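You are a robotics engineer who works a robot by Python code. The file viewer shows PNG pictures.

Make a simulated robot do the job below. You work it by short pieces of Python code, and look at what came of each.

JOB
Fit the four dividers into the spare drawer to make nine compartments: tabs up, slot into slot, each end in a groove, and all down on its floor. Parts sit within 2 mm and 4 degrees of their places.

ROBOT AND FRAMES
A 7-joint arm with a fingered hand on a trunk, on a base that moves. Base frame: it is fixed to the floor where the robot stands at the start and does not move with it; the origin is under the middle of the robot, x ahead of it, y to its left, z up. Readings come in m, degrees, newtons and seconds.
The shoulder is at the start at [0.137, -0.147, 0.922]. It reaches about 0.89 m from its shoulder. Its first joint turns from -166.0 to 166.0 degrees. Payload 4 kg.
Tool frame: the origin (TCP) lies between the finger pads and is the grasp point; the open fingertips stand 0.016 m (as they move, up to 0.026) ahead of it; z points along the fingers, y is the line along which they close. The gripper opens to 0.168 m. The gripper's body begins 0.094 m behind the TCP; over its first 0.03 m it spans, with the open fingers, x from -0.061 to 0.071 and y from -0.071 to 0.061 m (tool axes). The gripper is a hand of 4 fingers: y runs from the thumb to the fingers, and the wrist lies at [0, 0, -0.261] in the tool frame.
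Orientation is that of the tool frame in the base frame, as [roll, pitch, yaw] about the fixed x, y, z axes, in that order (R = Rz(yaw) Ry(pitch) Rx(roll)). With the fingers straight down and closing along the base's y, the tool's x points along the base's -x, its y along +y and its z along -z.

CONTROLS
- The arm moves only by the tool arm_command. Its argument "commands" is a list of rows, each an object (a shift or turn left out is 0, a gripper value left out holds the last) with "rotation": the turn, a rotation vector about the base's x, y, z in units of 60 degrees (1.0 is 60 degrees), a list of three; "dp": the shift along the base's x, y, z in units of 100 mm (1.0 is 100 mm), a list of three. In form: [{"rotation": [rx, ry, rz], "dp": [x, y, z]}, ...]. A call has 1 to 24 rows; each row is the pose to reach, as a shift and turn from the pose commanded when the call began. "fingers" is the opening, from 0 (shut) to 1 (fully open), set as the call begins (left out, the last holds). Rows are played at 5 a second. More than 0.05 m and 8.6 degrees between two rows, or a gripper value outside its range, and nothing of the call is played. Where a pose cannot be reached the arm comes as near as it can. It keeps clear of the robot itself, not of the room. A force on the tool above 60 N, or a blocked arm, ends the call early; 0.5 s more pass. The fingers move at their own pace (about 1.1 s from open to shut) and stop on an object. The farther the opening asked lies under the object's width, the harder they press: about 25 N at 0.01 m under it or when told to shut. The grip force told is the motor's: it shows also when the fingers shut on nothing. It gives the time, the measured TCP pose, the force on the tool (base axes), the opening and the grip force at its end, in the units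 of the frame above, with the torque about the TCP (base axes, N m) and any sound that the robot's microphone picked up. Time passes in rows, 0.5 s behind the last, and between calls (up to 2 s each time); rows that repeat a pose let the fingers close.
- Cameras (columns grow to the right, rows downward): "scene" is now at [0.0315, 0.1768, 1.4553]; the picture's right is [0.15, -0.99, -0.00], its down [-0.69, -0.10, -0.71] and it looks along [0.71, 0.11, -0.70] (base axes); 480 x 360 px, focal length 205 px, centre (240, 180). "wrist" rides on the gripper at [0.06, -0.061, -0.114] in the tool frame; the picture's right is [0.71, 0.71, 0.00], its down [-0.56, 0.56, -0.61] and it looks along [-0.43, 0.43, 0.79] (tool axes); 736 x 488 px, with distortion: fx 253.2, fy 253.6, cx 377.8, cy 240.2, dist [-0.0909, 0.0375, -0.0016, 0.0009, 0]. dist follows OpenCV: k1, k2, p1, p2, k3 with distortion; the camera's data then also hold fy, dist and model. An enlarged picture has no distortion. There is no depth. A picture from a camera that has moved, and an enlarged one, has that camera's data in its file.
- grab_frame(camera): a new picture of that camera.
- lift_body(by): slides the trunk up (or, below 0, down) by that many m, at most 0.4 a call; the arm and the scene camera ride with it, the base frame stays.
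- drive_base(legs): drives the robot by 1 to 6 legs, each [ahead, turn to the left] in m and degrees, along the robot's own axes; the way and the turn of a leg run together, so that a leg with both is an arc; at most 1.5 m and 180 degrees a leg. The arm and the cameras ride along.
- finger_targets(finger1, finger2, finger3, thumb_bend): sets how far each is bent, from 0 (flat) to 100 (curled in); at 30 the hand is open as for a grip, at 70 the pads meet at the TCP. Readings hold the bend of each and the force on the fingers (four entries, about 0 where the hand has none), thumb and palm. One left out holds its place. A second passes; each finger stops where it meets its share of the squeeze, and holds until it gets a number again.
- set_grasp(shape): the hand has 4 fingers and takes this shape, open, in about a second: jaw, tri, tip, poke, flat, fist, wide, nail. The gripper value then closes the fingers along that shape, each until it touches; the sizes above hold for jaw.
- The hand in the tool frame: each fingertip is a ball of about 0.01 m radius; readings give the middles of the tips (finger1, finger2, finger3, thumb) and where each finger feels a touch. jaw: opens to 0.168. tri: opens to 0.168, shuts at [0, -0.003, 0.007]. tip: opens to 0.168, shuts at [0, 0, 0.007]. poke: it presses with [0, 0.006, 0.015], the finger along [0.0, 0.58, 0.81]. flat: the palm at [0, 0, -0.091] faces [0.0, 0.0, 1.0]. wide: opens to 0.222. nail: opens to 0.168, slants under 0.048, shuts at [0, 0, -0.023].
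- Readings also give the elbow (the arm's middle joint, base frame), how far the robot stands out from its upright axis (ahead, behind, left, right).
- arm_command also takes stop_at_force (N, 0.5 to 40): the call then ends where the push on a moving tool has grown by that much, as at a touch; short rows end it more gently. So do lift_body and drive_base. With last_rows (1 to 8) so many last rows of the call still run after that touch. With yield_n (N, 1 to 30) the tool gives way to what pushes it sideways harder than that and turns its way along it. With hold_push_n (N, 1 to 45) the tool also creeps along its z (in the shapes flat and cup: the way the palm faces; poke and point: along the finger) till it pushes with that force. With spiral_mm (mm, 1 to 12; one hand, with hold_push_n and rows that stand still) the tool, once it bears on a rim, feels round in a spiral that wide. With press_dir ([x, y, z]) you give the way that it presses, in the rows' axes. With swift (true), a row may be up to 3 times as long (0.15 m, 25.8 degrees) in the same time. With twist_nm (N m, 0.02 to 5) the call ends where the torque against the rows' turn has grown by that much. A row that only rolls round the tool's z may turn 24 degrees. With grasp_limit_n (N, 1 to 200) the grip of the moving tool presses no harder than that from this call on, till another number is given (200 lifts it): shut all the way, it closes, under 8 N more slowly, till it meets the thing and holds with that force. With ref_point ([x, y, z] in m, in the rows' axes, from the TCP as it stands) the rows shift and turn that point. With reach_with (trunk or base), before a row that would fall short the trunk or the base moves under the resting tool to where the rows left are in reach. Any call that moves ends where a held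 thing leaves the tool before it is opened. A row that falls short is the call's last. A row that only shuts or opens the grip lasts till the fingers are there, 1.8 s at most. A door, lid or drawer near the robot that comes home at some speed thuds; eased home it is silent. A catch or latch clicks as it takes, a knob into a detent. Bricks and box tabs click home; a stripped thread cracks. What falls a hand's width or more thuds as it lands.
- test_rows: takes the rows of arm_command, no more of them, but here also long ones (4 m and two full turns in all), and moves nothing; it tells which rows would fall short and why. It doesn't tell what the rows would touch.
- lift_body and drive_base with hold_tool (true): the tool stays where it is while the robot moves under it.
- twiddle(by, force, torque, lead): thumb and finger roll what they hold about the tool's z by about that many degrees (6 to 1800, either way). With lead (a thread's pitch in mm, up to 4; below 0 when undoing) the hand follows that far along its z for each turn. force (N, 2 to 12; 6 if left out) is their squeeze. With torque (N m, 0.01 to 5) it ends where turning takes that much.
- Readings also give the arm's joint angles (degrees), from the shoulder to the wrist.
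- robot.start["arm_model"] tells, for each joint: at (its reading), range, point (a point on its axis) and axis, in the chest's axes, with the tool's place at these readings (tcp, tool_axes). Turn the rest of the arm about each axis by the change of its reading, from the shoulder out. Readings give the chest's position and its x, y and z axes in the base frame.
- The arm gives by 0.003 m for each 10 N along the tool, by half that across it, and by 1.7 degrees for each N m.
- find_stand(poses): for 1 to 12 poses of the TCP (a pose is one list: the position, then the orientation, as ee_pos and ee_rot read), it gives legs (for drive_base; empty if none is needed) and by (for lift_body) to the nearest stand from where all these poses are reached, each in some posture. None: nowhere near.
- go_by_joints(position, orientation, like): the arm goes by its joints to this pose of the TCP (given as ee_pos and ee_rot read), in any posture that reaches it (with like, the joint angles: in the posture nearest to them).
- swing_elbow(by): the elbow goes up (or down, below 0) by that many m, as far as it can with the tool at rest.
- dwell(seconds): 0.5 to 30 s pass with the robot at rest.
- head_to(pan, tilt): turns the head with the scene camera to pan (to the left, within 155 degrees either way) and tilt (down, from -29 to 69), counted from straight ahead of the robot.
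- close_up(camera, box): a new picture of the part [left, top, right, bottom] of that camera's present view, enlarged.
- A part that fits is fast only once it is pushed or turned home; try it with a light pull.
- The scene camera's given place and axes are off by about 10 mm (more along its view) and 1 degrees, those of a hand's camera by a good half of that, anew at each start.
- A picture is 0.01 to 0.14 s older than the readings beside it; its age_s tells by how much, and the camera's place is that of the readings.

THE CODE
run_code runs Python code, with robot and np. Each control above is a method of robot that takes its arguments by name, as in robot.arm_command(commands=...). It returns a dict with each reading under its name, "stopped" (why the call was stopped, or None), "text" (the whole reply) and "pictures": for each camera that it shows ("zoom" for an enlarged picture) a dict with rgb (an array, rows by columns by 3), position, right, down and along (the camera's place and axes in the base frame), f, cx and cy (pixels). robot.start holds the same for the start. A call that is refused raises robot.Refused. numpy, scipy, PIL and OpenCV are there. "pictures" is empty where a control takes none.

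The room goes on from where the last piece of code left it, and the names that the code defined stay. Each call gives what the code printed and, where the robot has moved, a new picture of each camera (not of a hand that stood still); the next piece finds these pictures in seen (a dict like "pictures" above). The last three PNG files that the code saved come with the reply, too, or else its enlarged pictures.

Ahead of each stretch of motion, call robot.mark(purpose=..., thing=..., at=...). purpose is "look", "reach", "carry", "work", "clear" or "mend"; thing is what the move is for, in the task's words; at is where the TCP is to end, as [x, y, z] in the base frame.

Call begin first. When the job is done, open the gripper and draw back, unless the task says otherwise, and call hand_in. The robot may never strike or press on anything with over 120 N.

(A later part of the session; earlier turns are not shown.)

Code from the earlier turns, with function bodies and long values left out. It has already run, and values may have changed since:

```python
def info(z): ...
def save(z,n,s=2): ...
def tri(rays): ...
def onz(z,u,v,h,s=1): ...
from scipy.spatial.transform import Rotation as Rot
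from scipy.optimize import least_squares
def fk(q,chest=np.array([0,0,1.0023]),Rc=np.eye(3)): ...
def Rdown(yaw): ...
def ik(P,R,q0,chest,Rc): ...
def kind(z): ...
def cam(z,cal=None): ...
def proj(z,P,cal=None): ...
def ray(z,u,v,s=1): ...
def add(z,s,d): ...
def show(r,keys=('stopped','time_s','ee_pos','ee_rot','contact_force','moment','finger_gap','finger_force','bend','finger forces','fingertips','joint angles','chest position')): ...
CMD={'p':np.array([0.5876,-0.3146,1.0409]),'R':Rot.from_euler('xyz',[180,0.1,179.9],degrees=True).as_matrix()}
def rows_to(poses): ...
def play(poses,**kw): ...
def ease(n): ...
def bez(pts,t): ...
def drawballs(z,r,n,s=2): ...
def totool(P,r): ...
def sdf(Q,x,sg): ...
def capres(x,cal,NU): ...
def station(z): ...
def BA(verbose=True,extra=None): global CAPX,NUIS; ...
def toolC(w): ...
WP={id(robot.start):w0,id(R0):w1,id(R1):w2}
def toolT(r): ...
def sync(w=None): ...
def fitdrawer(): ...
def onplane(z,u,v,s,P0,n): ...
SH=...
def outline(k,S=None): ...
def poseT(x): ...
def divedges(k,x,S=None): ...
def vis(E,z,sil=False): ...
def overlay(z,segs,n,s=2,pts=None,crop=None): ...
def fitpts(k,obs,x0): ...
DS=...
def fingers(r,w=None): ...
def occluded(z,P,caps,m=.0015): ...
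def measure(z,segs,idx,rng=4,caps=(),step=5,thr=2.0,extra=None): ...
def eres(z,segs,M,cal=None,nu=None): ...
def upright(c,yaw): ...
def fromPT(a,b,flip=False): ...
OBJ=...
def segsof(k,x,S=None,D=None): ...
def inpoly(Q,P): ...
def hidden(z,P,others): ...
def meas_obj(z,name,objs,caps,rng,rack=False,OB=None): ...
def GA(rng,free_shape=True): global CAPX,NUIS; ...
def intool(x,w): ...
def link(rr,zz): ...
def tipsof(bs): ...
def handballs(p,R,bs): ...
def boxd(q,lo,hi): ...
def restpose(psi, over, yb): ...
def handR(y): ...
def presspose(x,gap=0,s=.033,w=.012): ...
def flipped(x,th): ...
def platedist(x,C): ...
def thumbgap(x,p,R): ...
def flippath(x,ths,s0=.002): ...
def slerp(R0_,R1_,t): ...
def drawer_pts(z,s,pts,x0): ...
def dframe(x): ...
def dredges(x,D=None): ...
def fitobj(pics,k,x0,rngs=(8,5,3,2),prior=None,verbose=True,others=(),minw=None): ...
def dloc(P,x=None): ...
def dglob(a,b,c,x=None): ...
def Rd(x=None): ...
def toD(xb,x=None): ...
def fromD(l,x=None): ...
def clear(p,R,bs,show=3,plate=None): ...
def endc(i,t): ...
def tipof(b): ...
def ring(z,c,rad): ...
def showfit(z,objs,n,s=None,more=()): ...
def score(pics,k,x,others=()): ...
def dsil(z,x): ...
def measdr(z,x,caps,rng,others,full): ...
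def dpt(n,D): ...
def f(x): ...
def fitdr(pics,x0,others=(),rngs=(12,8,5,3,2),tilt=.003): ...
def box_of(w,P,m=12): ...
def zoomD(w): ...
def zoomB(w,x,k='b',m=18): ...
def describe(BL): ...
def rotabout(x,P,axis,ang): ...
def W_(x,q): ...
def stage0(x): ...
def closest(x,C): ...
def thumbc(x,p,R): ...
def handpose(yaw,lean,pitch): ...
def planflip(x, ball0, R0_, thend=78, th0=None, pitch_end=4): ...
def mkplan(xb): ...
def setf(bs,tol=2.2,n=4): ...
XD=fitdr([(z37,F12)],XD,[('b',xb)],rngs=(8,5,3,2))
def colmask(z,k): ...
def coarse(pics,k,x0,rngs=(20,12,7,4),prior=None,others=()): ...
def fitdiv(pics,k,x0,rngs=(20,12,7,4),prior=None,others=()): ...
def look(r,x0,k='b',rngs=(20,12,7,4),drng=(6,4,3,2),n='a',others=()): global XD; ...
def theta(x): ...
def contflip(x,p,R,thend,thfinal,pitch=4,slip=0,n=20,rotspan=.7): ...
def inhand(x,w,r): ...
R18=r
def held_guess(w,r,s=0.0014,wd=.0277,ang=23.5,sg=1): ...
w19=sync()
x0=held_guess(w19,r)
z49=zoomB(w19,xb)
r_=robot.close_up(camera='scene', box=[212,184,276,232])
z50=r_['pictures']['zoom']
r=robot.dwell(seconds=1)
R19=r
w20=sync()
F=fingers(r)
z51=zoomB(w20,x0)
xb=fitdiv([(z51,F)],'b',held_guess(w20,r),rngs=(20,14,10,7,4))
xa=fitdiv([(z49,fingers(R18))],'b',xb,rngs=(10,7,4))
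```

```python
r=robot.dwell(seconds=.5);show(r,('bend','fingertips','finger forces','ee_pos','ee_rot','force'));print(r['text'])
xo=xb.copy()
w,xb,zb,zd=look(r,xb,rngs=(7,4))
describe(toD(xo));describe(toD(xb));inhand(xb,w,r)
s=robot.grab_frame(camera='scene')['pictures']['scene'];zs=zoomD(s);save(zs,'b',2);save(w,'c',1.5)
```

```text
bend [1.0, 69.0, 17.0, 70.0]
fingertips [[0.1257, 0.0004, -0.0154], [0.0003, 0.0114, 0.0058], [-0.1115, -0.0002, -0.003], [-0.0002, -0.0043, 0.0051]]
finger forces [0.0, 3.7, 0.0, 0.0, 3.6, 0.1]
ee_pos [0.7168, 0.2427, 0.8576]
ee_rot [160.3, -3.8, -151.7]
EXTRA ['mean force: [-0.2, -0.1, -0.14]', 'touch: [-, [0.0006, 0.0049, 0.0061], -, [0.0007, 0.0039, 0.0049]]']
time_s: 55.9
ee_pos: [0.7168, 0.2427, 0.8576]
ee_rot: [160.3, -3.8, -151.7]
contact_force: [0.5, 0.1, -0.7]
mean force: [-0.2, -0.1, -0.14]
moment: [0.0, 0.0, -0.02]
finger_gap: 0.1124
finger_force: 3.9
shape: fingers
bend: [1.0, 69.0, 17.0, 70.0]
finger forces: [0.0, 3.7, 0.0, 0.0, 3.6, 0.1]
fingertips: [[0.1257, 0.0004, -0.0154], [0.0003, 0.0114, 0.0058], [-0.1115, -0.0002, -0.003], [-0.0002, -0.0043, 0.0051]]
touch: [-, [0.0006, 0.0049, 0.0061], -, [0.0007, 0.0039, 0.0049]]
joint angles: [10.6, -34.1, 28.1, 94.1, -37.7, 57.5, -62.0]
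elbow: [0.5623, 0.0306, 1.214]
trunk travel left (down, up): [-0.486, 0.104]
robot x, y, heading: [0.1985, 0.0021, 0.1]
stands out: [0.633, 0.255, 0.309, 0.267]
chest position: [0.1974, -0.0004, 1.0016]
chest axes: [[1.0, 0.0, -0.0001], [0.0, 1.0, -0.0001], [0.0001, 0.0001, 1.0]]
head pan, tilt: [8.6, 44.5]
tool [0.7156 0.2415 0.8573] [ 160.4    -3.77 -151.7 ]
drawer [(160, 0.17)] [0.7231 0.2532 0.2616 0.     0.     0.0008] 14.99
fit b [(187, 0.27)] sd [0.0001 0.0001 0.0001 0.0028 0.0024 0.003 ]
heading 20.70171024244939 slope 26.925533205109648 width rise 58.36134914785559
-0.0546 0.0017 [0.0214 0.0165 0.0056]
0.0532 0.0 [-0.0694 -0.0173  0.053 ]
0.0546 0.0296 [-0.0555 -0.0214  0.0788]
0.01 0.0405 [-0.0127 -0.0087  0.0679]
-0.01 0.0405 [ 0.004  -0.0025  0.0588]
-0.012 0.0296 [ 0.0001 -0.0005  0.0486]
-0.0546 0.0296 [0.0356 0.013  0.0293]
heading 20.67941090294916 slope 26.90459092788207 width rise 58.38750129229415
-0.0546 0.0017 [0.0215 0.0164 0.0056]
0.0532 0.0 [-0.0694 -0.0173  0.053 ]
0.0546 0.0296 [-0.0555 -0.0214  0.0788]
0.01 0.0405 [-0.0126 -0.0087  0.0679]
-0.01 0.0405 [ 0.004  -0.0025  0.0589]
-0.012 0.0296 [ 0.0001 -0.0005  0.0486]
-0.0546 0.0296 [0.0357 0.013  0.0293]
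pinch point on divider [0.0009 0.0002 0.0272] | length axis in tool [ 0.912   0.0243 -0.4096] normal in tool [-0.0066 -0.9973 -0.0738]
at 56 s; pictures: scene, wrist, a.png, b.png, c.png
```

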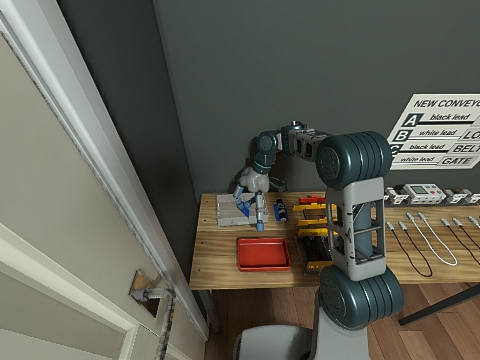

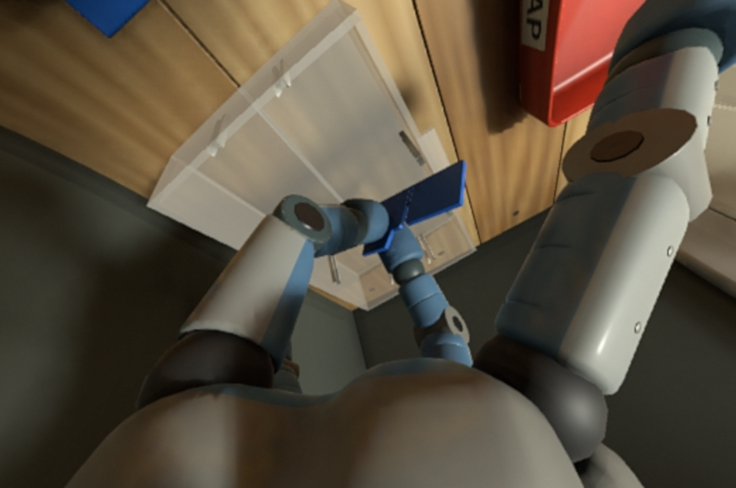

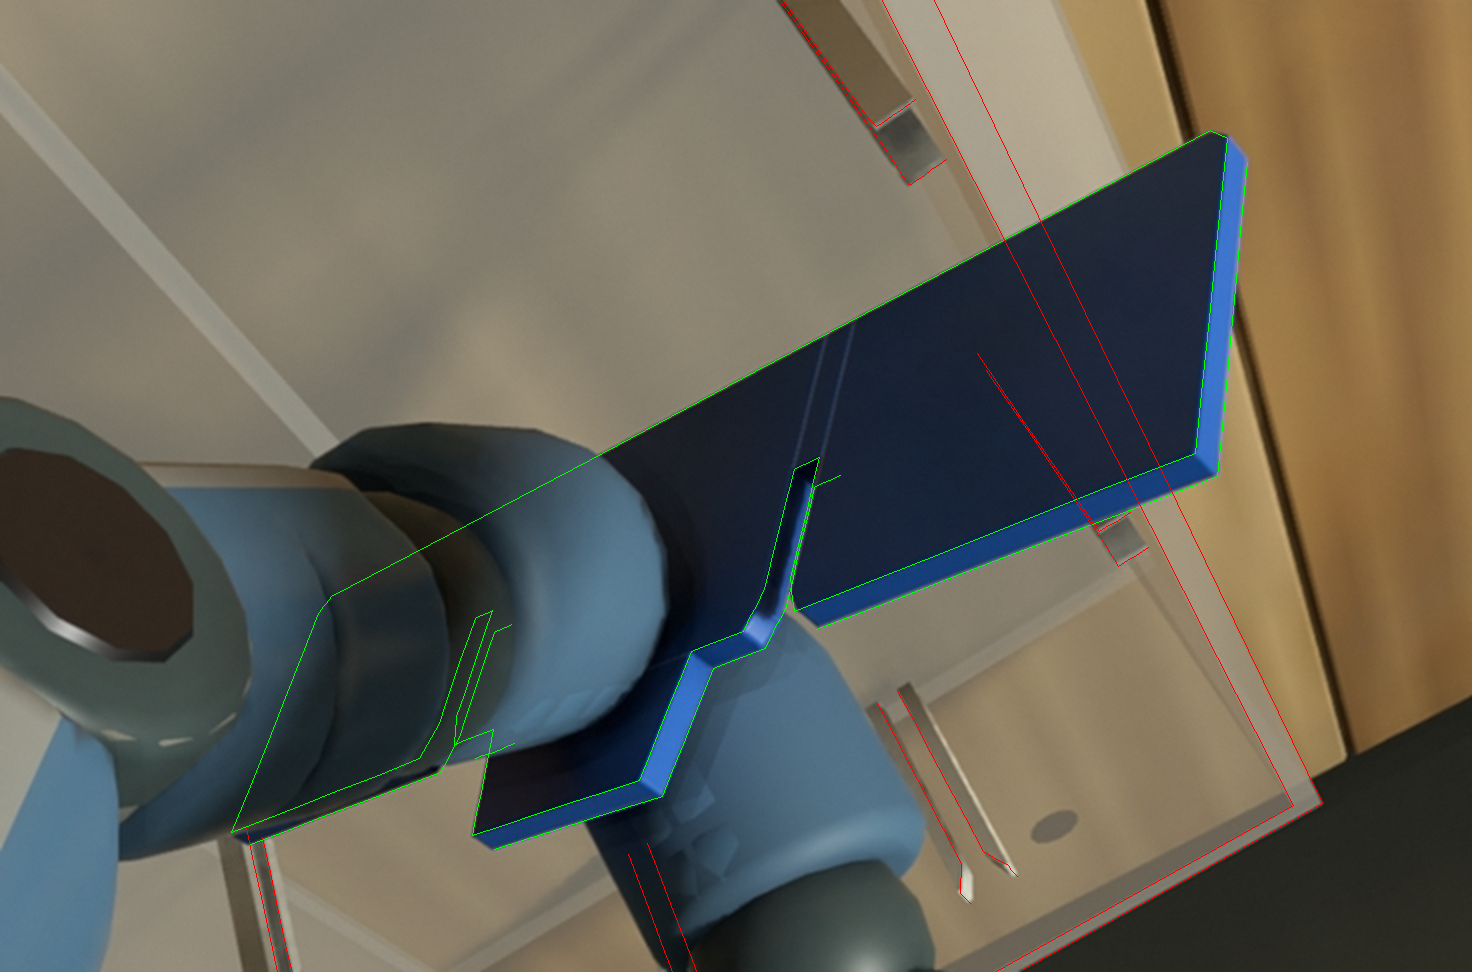

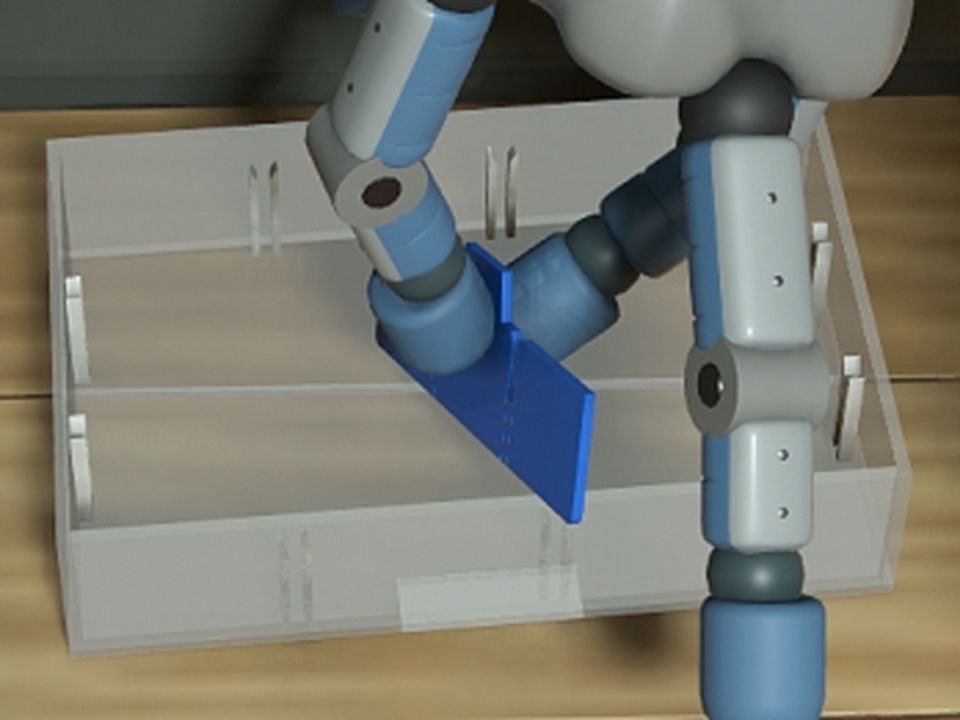

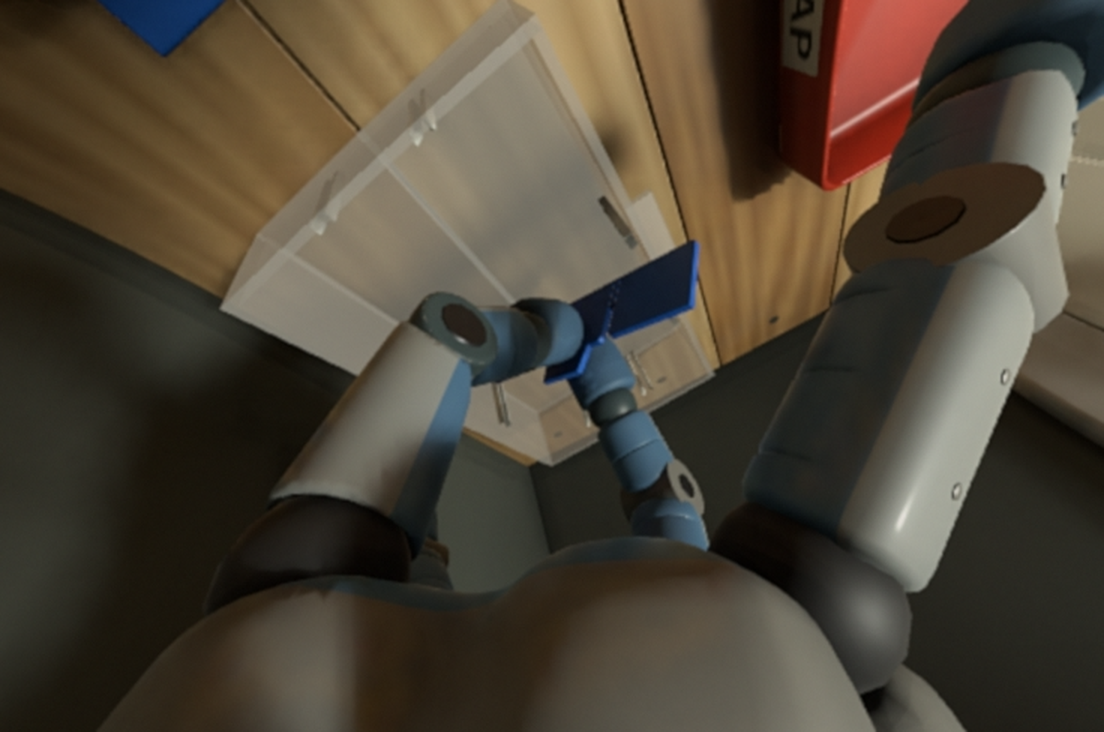

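```python
print(DS,SH)
p0,R0=CMD['p'].copy(),CMD['R'].copy();print('tool in drawer',dloc(p0))
for b3 in (17,25,30,34,38): print(b3,tipof(b3) if 0 else '',[c for c in clear(p0,R0,[1,69,b3,70],8) if c[0][0]==2])
qi,Qi=intool(xb,w);print(qi,Qi)
for xd,zd_ in ((.025,.099),(.015,.0755),(0,.076),(0,.035)):
    for b3 in (30,34,36,38,40):
        print(xd,zd_,b3,clear(dglob(xd,.039,zd_),handpose(0,0,0),[1,69,b3,70],4))
```

```text
{'L': np.float64(0.18607394323173854), 'W': np.float64(0.1160732071905529), 'H': np.float64(0.04327916133109783), 'tw': np.float64(0.002973892782532736), 'tf': np.float64(0.0024546118134513733), 'rd': np.float64(0.003409645708082435), 'rh': np.float64(0.03348717199021259), 'ri': np.float64(0.001563805306739014), 'ro': np.float64(0.0033317896056876285), 'rc': 0.0035, 'g1': np.float64(0.04202052711118212), 'g2': np.float64(-0.01599732728102038), 'gs': np.float64(0.020016314152953026), 'zt': np.float64(0.800908046151833)} {'Ls': np.float64(0.10921790628839392), 'Ll': np.float64(0.17937656644957864), 'H': np.float64(0.029559933942449008), 'Ht': np.float64(0.04050397839530771), 'tb': np.float64(0.011991317426843853), 'tt': np.float64(0.00996803631762018), 't': np.float64(0.0024157929414037483), 'cs': np.float64(0.0013810483713555682), 'cw': np.float64(0.0017426433238635398), 'sw': np.float64(0.0013015716737951842), 'sd': np.float64(0.014455054612277455), 'ms': np.float64(0.0012164407521497963), 'mw': np.float64(0.0034156490723684443), 'ss': np.float64(0.019999040214392225), 'sa': np.float64(0.04200145624432557), 'sb': np.float64(-0.016060394013775563), 'ty': np.float64(0.013051310354942027)}
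tool in drawer [-0.0104 -0.0094  0.0563]
17  [((2, 'wall'), np.float64(9.4)), ((2, 'back'), np.float64(30.1))]
25  [((2, 'back'), np.float64(18.6)), ((2, 'wall'), np.float64(20.0)), ((2, 'ribs'), np.float64(31.7))]
30  [((2, 'back'), np.float64(11.5)), ((2, 'ribs'), np.float64(25.9)), ((2, 'wall'), np.float64(26.7))]
34  [((2, 'back'), np.float64(3.8)), ((2, 'ribs'), np.float64(21.0)), ((2, 'floor'), np.float64(30.5))]
38  [((2, 'back'), np.float64(-3.9)), ((2, 'ribs'), np.float64(15.8)), ((2, 'floor'), np.float64(30.5))]
[0.0103 0.0018 0.0306] [[ 0.912  -0.0066 -0.4102]
 [ 0.0243 -0.9973  0.07  ]
 [-0.4096 -0.0738 -0.9093]]
0.025 0.099 30 [((2, 'wall'), np.float64(-10.2)), ((4, 'wall'), np.float64(37.7)), ((3, 'back'), np.float64(44.2)), ((1, 'back'), np.float64(44.8))]
0.025 0.099 34 [((2, 'wall'), np.float64(-2.3)), ((4, 'wall'), np.float64(37.7)), ((3, 'back'), np.float64(44.2)), ((1, 'back'), np.float64(44.8))]
0.025 0.099 36 [((2, 'wall'), np.float64(1.7)), ((4, 'wall'), np.float64(37.7)), ((3, 'back'), np.float64(44.2)), ((1, 'back'), np.float64(44.8))]
0.025 0.099 38 [((2, 'wall'), np.float64(3.7)), ((4, 'wall'), np.float64(37.7)), ((3, 'back'), np.float64(44.2)), ((1, 'back'), np.float64(44.8))]
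0.025 0.099 40 [((2, 'wall'), np.float64(4.3)), ((4, 'wall'), np.float64(37.7)), ((3, 'back'), np.float64(44.2)), ((1, 'back'), np.float64(44.8))]
0.015 0.0755 30 [((2, 'wall'), np.float64(-0.2)), ((1, 'left'), np.float64(30.4)), ((1, 'ribs'), np.float64(34.0)), ((3, 'back'), np.float64(34.1))]
0.015 0.0755 34 [((2, 'wall'), np.float64(7.7)), ((1, 'left'), np.float64(30.4)), ((1, 'ribs'), np.float64(34.0)), ((3, 'back'), np.float64(34.1))]
0.015 0.0755 36 [((2, 'wall'), np.float64(11.7)), ((1, 'left'), np.float64(30.4)), ((1, 'ribs'), np.float64(34.0)), ((3, 'back'), np.float64(34.1))]
0.015 0.0755 38 [((2, 'wall'), np.float64(13.7)), ((1, 'left'), np.float64(30.4)), ((2, 'back'), np.float64(32.8)), ((1, 'ribs'), np.float64(34.0))]
0.015 0.0755 40 [((2, 'wall'), np.float64(14.3)), ((2, 'back'), np.float64(29.4)), ((1, 'left'), np.float64(30.4)), ((1, 'ribs'), np.float64(34.0))]
0 0.076 30 [((2, 'wall'), np.float64(14.8)), ((1, 'left'), np.float64(30.7)), ((2, 'back'), np.float64(34.6)), ((1, 'ribs'), np.float64(37.2))]
0 0.076 34 [((2, 'wall'), np.float64(22.7)), ((2, 'back'), np.float64(28.2)), ((1, 'left'), np.float64(30.7)), ((2, 'ribs'), np.float64(36.9))]
0 0.076 36 [((2, 'back'), np.float64(25.1)), ((2, 'wall'), np.float64(26.8)), ((1, 'left'), np.float64(30.7)), ((2, 'ribs'), np.float64(34.1))]
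0 0.076 38 [((2, 'back'), np.float64(22.2)), ((2, 'wall'), np.float64(28.7)), ((1, 'left'), np.float64(30.7)), ((2, 'ribs'), np.float64(31.5))]
0 0.076 40 [((2, 'back'), np.float64(19.6)), ((2, 'ribs'), np.float64(29.1)), ((2, 'wall'), np.float64(29.3)), ((1, 'left'), np.float64(30.7))]
0 0.035 30 [((1, 'left'), np.float64(9.0)), ((3, 'floor'), np.float64(12.0)), ((1, 'floor'), np.float64(12.6)), ((0, 'tray'), np.float64(13.8))]
0 0.035 34 [((1, 'left'), np.float64(9.0)), ((3, 'floor'), np.float64(12.0)), ((1, 'floor'), np.float64(12.6)), ((0, 'tray'), np.float64(13.8))]
0 0.035 36 [((1, 'left'), np.float64(9.0)), ((3, 'floor'), np.float64(12.0)), ((1, 'floor'), np.float64(12.6)), ((2, 'back'), np.float64(13.1))]
0 0.035 38 [((1, 'left'), np.float64(9.0)), ((2, 'back'), np.float64(9.1)), ((3, 'floor'), np.float64(12.0)), ((2, 'ribs'), np.float64(12.1))]
0 0.035 40 [((2, 'back'), np.float64(5.0)), ((2, 'ribs'), np.float64(8.0)), ((1, 'left'), np.float64(9.0)), ((3, 'floor'), np.float64(12.0))]
at 56 s; pictures: none, as the robot has not moved
```

```python
def Ry(a): return Rot.from_euler('y',a,degrees=True).as_matrix()
def Rz(a): return Rot.from_euler('z',a,degrees=True).as_matrix()
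def Rx(a): return Rot.from_euler('x',a,degrees=True).as_matrix()
def divpts(k,n=12):
    o=outline(k);P=[]
    for a,b in zip(o,np.roll(o,-1,0)):
        m=max(1,int(np.linalg.norm(b-a)/.002))
        P+=[a+(b-a)*t/m for t in range(m)]
    P=np.array(P);return np.c_[P[:,0],np.zeros(len(P)),P[:,1]]
def divclear(p,R,qi,Qi,k='b'):
    w_,l,H=DS['W']/2,DS['L']/2,DS['H'];P=dloc(p+(qi+divpts(k)@Qi.T)@R.T);out={}
    B={'back':([w_-.003,-l,0],[w_,l,H]),'front':([-w_,-l,0],[-w_+.003,l,H]),'left':([-w_,l-.003,0],[w_,l,H]),'right':([-w_,-l,0],[w_,-l+.003,H]),'floor':([-w_,-l,0],[w_,l,.0025])}
    for s in (1,-1):
        for g in (DS['g1'],DS['g2']): B['rib%d_%d'%(s,g*1000)]=([s*(w_-.0047)-.0017,g-.0033,0],[s*(w_-.0047)+.0017,g+.0033,.0335])
    for n,(a,b) in B.items(): out[n]=np.linalg.norm(np.maximum(np.maximum(np.array(a)-P,P-np.array(b)),0),axis=1).min()
    return [(n,round(float(v)*1000,1)) for n,v in sorted(out.items(),key=lambda kv:kv[1])[:2]]
m_=np.array([0,.0035,.0055])
Ral=Rd()@Rz(180)@Qi.T
def Rbeta(b): return Rd()@Ry(b)@Rd().T@Ral
def atpinch(P,R): return (P-R@m_,R)
P0=p0+R0@m_;print(dloc(P0))
Pa=dglob(.014,.042,.0815);Ra=Rbeta(9)
N=14;path1=[]
for t in ease(N):
    P=bez([P0,P0+[0,0,.032],dglob(.004,.030,.092),Pa],t);u=t*t*(3-2*t)
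    path1.append(atpinch(P,slerp(R0,Ra,.3*t+.7*u)))
for p,R in path1: print(dloc(p),divclear(p,R,qi,Qi),clear(p,R,[1,69,32,70],2))
print(np.round(Rot.from_matrix(Ra).as_euler('xyz',degrees=True),1));print(robot.test_rows(commands=rows_to(path1))['text'])
```

```text
[-0.0118 -0.0045  0.0523]
[-0.0103 -0.0092  0.0604] [('front', 5.0), ('floor', 6.4)] [((2, 'back'), np.float64(8.9)), ((2, 'ribs'), np.float64(25.6))]
[-0.0101 -0.0084  0.0652] [('front', 9.1), ('floor', 11.4)] [((2, 'back'), np.float64(12.0)), ((2, 'ribs'), np.float64(28.7))]
[-0.0094 -0.0068  0.0705] [('front', 13.5), ('floor', 17.0)] [((2, 'back'), np.float64(16.8)), ((2, 'wall'), np.float64(28.6))]
[-0.0084 -0.0041  0.0757] [('back', 16.6), ('front', 17.9)] [((2, 'back'), np.float64(23.1)), ((2, 'wall'), np.float64(27.1))]
[-0.0069 -0.0003  0.0804] [('back', 16.6), ('front', 21.9)] [((2, 'wall'), np.float64(25.1)), ((2, 'back'), np.float64(30.2))]
[-0.0049  0.0044  0.0844] [('back', 15.3), ('rib1_42', 23.0)] [((2, 'wall'), np.float64(22.9)), ((2, 'back'), np.float64(37.6))]
[-0.0026  0.0097  0.0875] [('back', 12.9), ('rib1_42', 19.1)] [((2, 'wall'), np.float64(20.5)), ((2, 'back'), np.float64(44.5))]
[-0.0001  0.0154  0.0896] [('back', 9.5), ('rib1_42', 16.7)] [((2, 'wall'), np.float64(18.1)), ((2, 'back'), np.float64(50.8))]
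[0.0025 0.0209 0.0907] [('back', 6.3), ('rib1_42', 15.0)] [((2, 'wall'), np.float64(15.9)), ((0, 'tray'), np.float64(47.1))]
[0.0051 0.026  0.0908] [('back', 4.9), ('rib1_42', 14.8)] [((2, 'wall'), np.float64(13.9)), ((0, 'tray'), np.float64(43.2))]
[0.0075 0.0304 0.0902] [('back', 4.9), ('rib1_42', 14.9)] [((2, 'wall'), np.float64(12.0)), ((0, 'tray'), np.float64(39.5))]
[0.0096 0.0339 0.0891] [('back', 4.9), ('rib1_42', 15.0)] [((2, 'wall'), np.float64(10.4)), ((0, 'tray'), np.float64(36.3))]
[0.0113 0.0364 0.0878] [('back', 4.5), ('rib1_42', 14.6)] [((2, 'wall'), np.float64(9.1)), ((0, 'tray'), np.float64(34.0))]
[0.0126 0.0381 0.0865] [('back', 3.7), ('rib1_42', 13.8)] [((2, 'wall'), np.float64(8.0)), ((0, 'tray'), np.float64(32.6))]
[ 175.7   15.2 -165.4]
every row is in reach
fingertips at the last pose, as now bent (base frame): [[0.606, 0.261, 0.868], [0.725, 0.305, 0.882], [0.83, 0.32, 0.919], [0.729, 0.29, 0.882]]
at 56 s; pictures: scene, wrist
```

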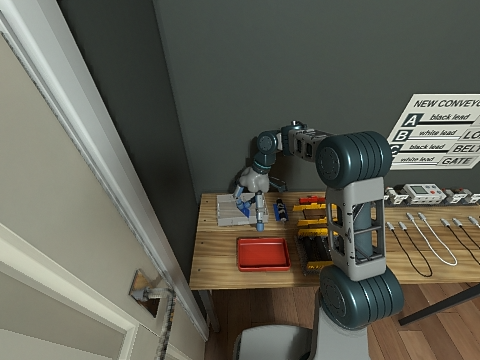

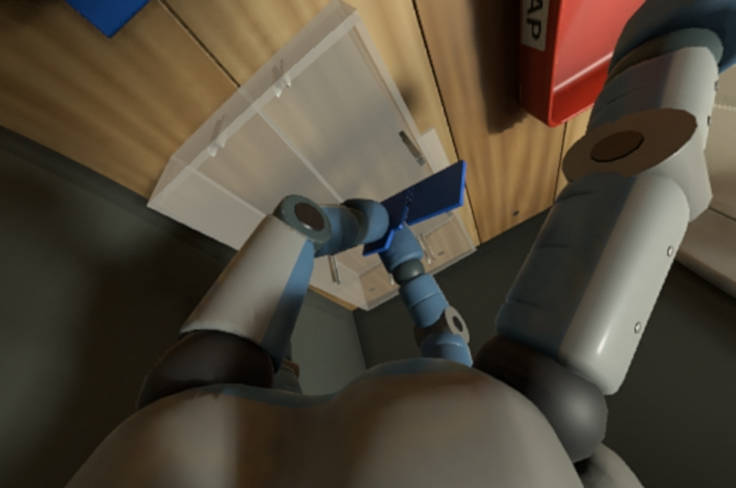

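```python
robot.mark(purpose='mend',thing='blue divider: lift it out of the drawer to level it on the rim',at=path1[-1][0].tolist())
r=robot.finger_targets(finger3=33);show(r,('bend','fingertips','finger forces','touch'))
ff=r['finger forces']
if ff[1]>2.5 and ff[4]>2.5:
    r=play(path1);show(r,('bend','fingertips','finger forces','touch','contact_force'))
    w=sync();p,R=toolC(w);xg=np.r_[p+R@qi,Rot.from_matrix(R@Qi).as_rotvec()]
    w,xb,zb,zd=look(r,xg);describe(toD(xb));inhand(xb,w,r)
```

```text
bend [1.0, 71.0, 31.0, 70.0]
fingertips [[0.1257, 0.0004, -0.0154], [-0.0004, 0.0078, 0.0033], [-0.0921, -0.0002, 0.0057], [0.0, -0.0075, 0.0076]]
finger forces [0.1, 9.4, 0.1, 0.1, 9.3, 0.0]
touch [None, [0.0003, 0.0011, 0.005], None, [-0.0001, -0.0013, 0.006]]
EXTRA ['mean force: [0.01, 0.04, 0.07]', 'touch: [-, [0.0003, 0.0011, 0.005], -, [-0.0001, -0.0013, 0.006]]']
bend [1.0, 71.0, 33.0, 70.0]
fingertips [[0.1257, 0.0004, -0.0154], [-0.0007, 0.0095, 0.0049], [-0.0881, 0.0006, 0.007], [0.0005, -0.0079, 0.0054]]
finger forces [0.0, 8.1, 0.1, 0.0, 8.1, 0.0]
touch [None, [0.0002, 0.002, 0.0053], None, [-0.0001, -0.0007, 0.006]]
contact_force [0.1, 0.0, -1.3]
EXTRA ['touch: [-, [0.0002, 0.002, 0.0053], -, [-0.0001, -0.0007, 0.006]]', "joints allow a turn about the tool's z of: [240.0, -110.0]"]
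tool [0.7276 0.2927 0.8865] [ 175.54   15.14 -165.46]
tool [0.7276 0.2927 0.8865] [ 175.54   15.14 -165.46]
drawer [(56, 0.13)] [ 0.7207  0.2532  0.2229 -0.0029  0.0002  0.0007] 12.77
fit b [(22, 0.4)] sd [0.0003 0.0003 0.0005 0.0153 0.0126 0.006 ]
heading 0.40646751306480505 slope 8.726085184853414 width rise 81.27316780902025
-0.0546 0.0017 [0.0677 0.0413 0.0524]
0.0532 0.0 [-0.0392  0.0406  0.067 ]
0.0546 0.0296 [-0.0361  0.0405  0.0964]
0.01 0.0405 [0.0097 0.0408 0.1005]
-0.01 0.0405 [0.0294 0.041  0.0974]
-0.012 0.0296 [0.0298 0.041  0.0863]
-0.0546 0.0296 [0.0719 0.0413 0.0798]
pinch point on divider [0.0004 0.0027 0.025 ] | length axis in tool [ 0.914   0.0549 -0.402 ] normal in tool [ 0.0239 -0.9964 -0.0818]
at 60 s; pictures: scene, wrist, a.png
```

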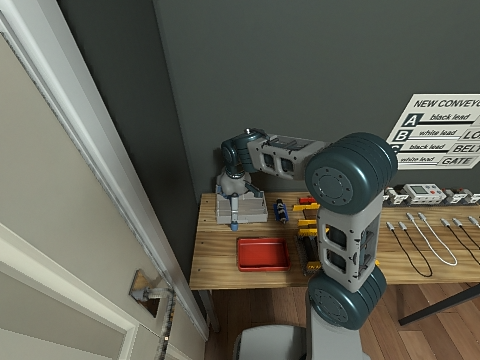

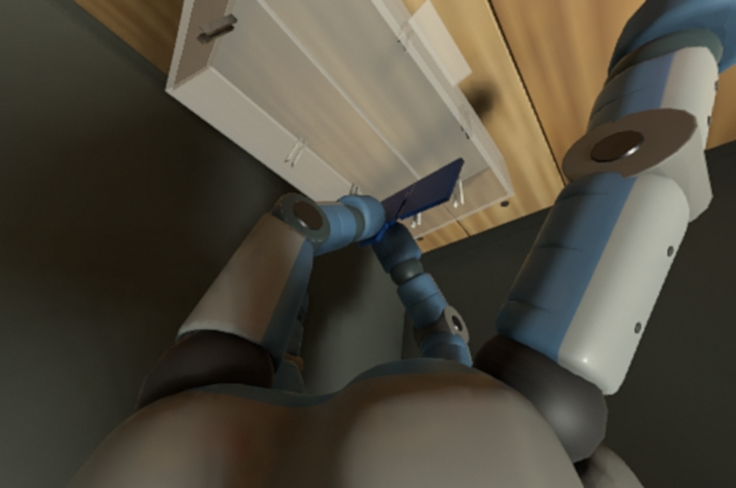

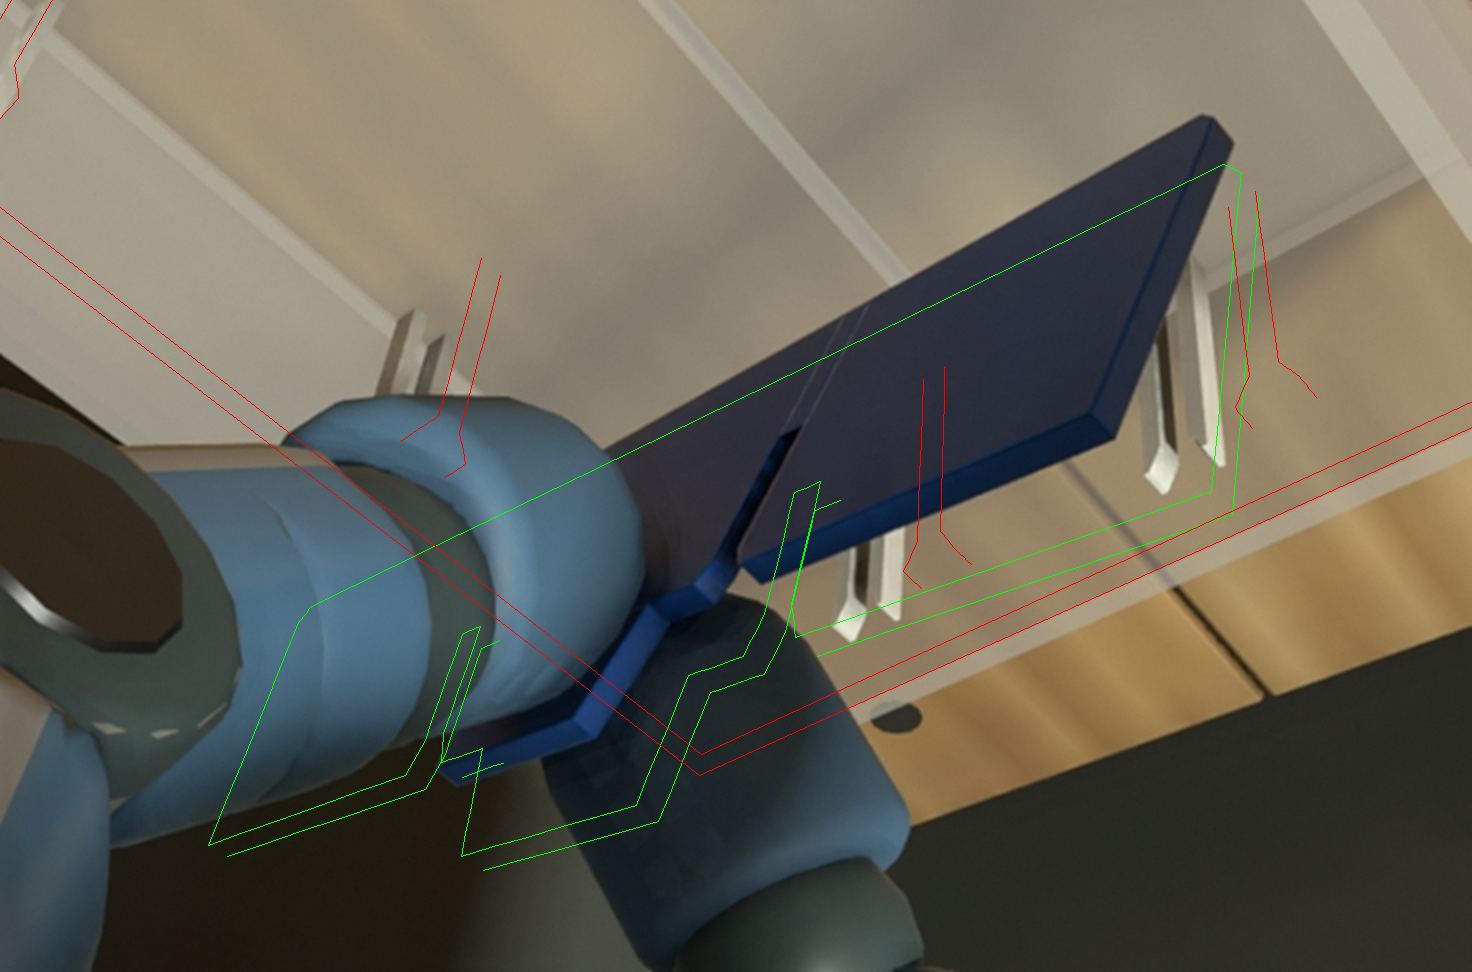

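```python
XD0=np.array([0.7231,0.2532,0.2616,0,0,0.0005]);XD=XD0.copy()
zd=zoomD(w);showfit(zd,[('d',XD)],'a')
s=robot.grab_frame(camera='scene')['pictures']['scene'];zs=zoomD(s);showfit(zs,[('d',XD)],'b',2)
save(zb,'c',2); print(outline('b')); print(zb['rgb'].shape)
```

```text
[[-0.0546  0.0017]
 [-0.0532  0.    ]
 [ 0.0532  0.    ]
 [ 0.0546  0.0017]
 [ 0.0546  0.0296]
 [ 0.0225  0.0296]
 [ 0.0213  0.0261]
 [ 0.0213  0.0145]
 [ 0.0187  0.0145]
 [ 0.0187  0.0261]
 [ 0.0175  0.0296]
 [ 0.012   0.0296]
 [ 0.01    0.0405]
 [-0.01    0.0405]
 [-0.012   0.0296]
 [-0.0175  0.0296]
 [-0.0187  0.0261]
 [-0.0187  0.0145]
 [-0.0213  0.0145]
 [-0.0213  0.0261]
 [-0.0225  0.0296]
 [-0.0546  0.0296]]
(486, 736, 3)
at 60 s; pictures: a.png, b.png, c.png
```

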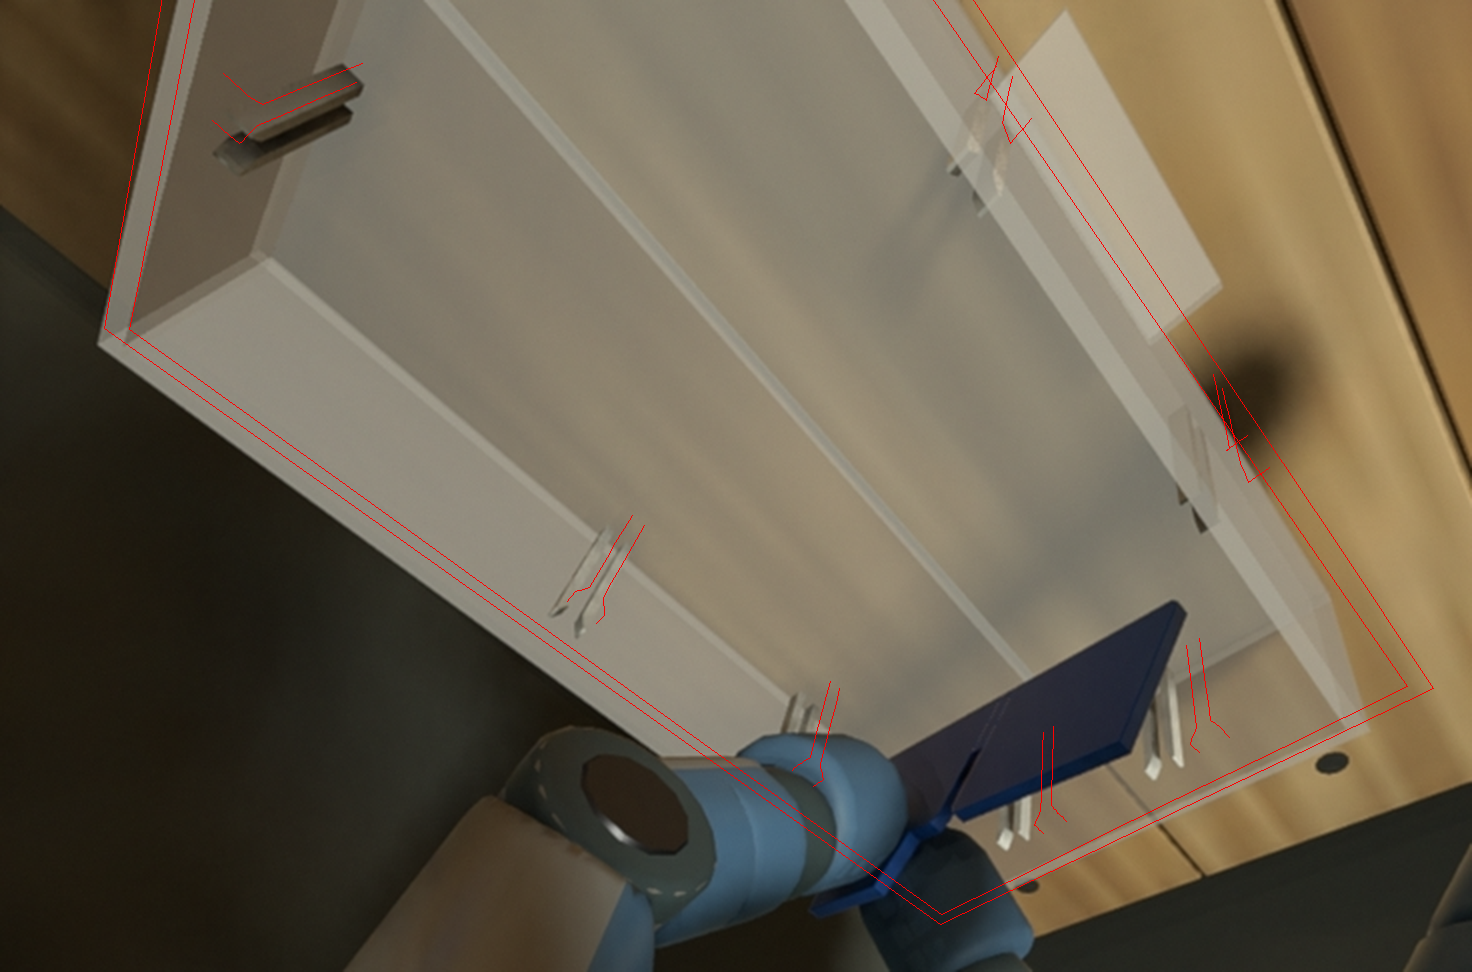

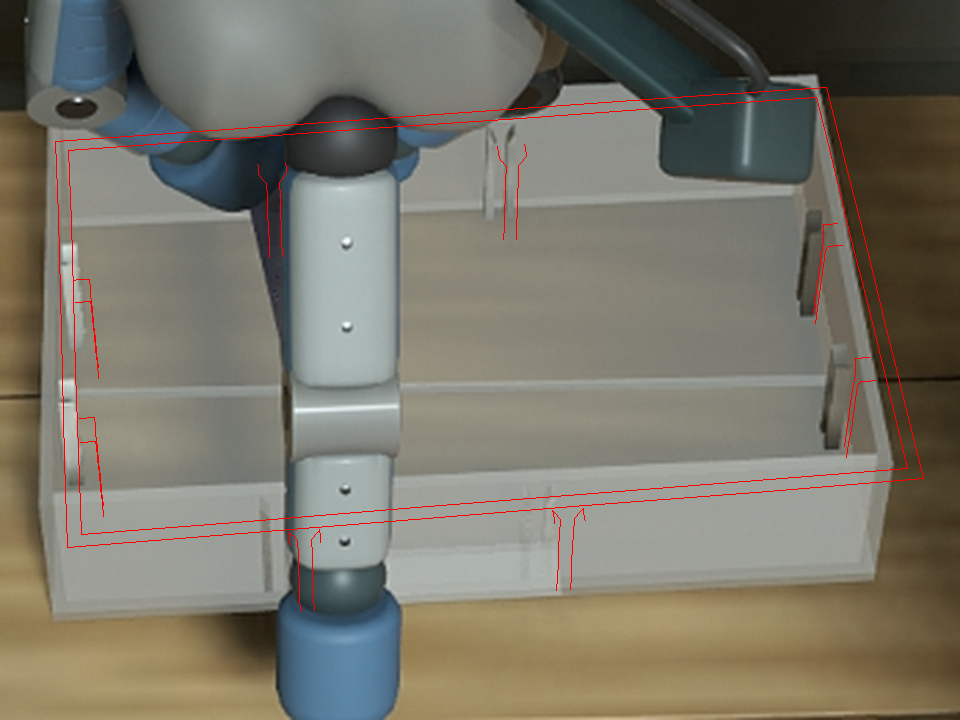

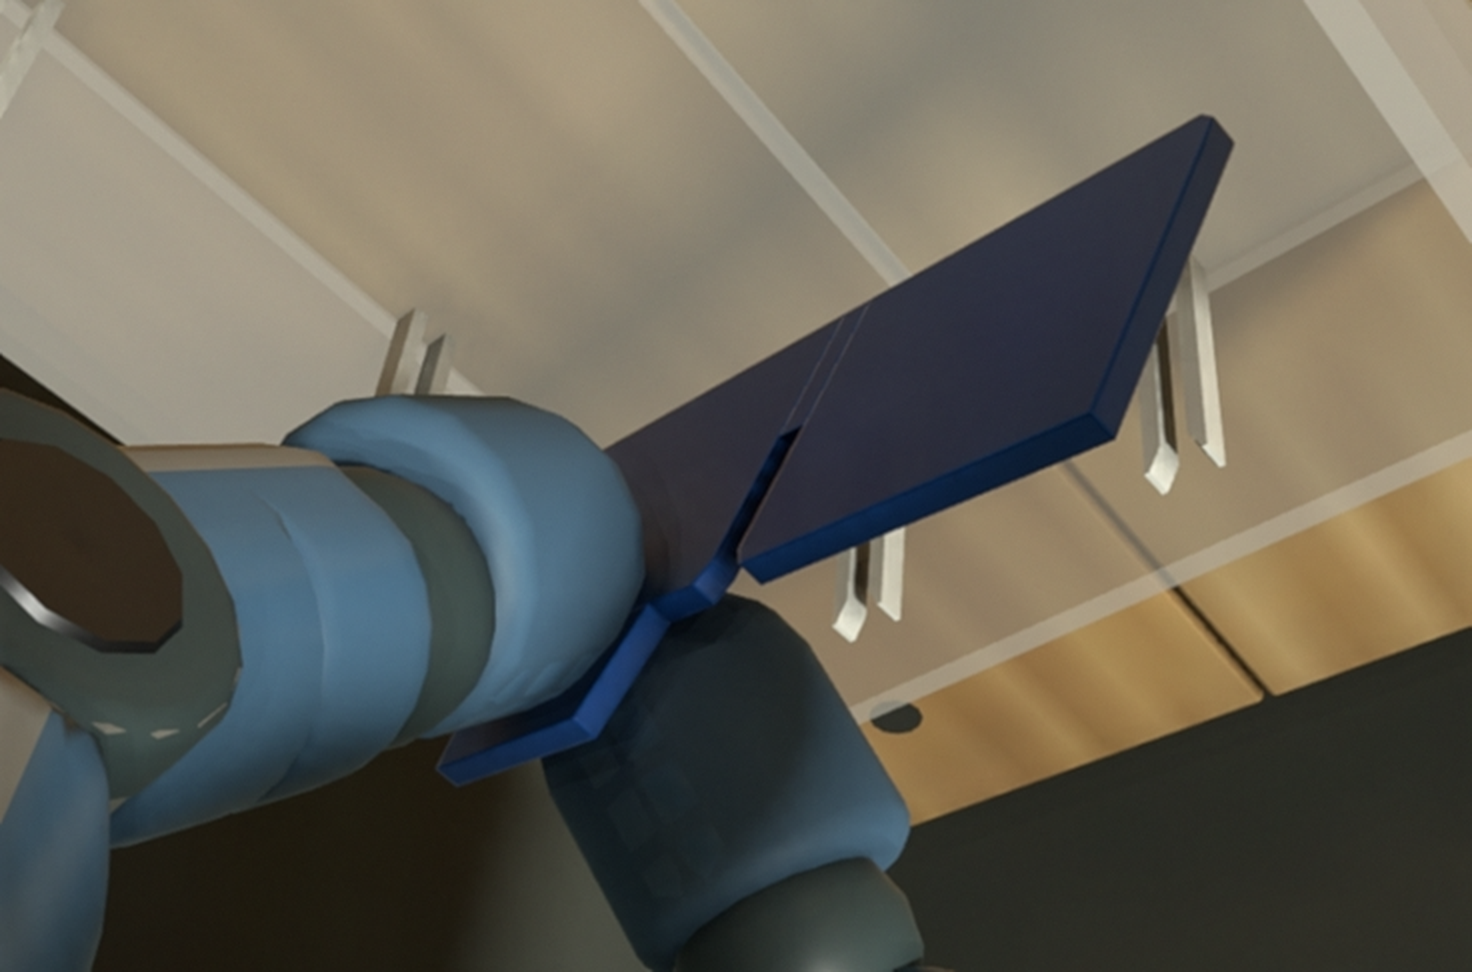

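```python
def drpts(obs,x0):
    def f(y):
        x=np.r_[y,x0[3:]];return np.concatenate([proj(z,dglob(*q,x))[0]*s-uv for z,s,q,uv in obs])
    s=least_squares(f,x0[:3],x_scale=[.001,.001,.01]);print(np.round(s.fun,1));return np.r_[s.x,x0[3:]]
W2,L2,HH=DS['W']/2,DS['L']/2,DS['H']
x=drpts([(zd,2,(W2,-L2,HH),(98,345)),(zd,2,(-W2,L2,HH),(1368,731))],XD0)
F=fingers(r);t2=SH['t']/2
xb=fitpts('b',[(zb,2,(.0532,t2,0),(1201,114)),(zb,2,(.0546,t2,.0296),(1088,412)),(zb,2,(.0546,-t2,.0296),(1115,439)),(zb,2,(.0225,t2,.0296),(742,564)),(zb,2,(.01,t2,.0405),(572,717)),(zb,2,(-.01,t2,.0405),(437,768))],xg)
xb=fitdiv([(zb,F)],'b',xb,rngs=(5,4))
XD=fitdr([(zd,F)],x,[('b',xb)],rngs=(10,6,4,3,2))
describe(toD(xb));inhand(xb,w,r);showfit(zb,[('b',xb),('d',XD)],'a');showfit(zd,[('b',xb),('d',XD)],'b')
print('drawer centre in the original frame',dloc(dglob(0,0,0),OBJ['d0'][1]))
```

```text
[-3.5  1.5  3.2  3.1]
pts [ 0.6  0.4  1.2 -0.8 -0.1  0.3 -4.8  0.4  2.1  0.   1.  -0.3]
fit b [(149, 0.18)] sd [0.0002 0.0002 0.0003 0.0052 0.0022 0.0032]
drawer [(124, 0.08)] [ 0.7307  0.2564  0.2251 -0.0007  0.0003  0.0028] 12.9
heading 7.014781121766667 slope 14.516597087163468 width rise 72.45160151748793
-0.0546 0.0017 [0.0536 0.0481 0.0391]
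0.0532 0.0 [-0.0505  0.0356  0.0645]
0.0546 0.0296 [-0.0439  0.0313  0.093 ]
0.01 0.0405 [0.0019 0.035  0.0923]
-0.01 0.0405 [0.021  0.0374 0.0873]
-0.012 0.0296 [0.0201 0.0392 0.0763]
-0.0546 0.0296 [0.061  0.0442 0.0656]
pinch point on divider [ 0.0028 -0.0001  0.0309] | length axis in tool [ 0.8636 -0.052  -0.5014] normal in tool [-0.0027 -0.9951  0.0984]
drawer centre in the original frame [ 0.005  -0.     -0.0007]
at 60 s; pictures: a.png, b.png
```

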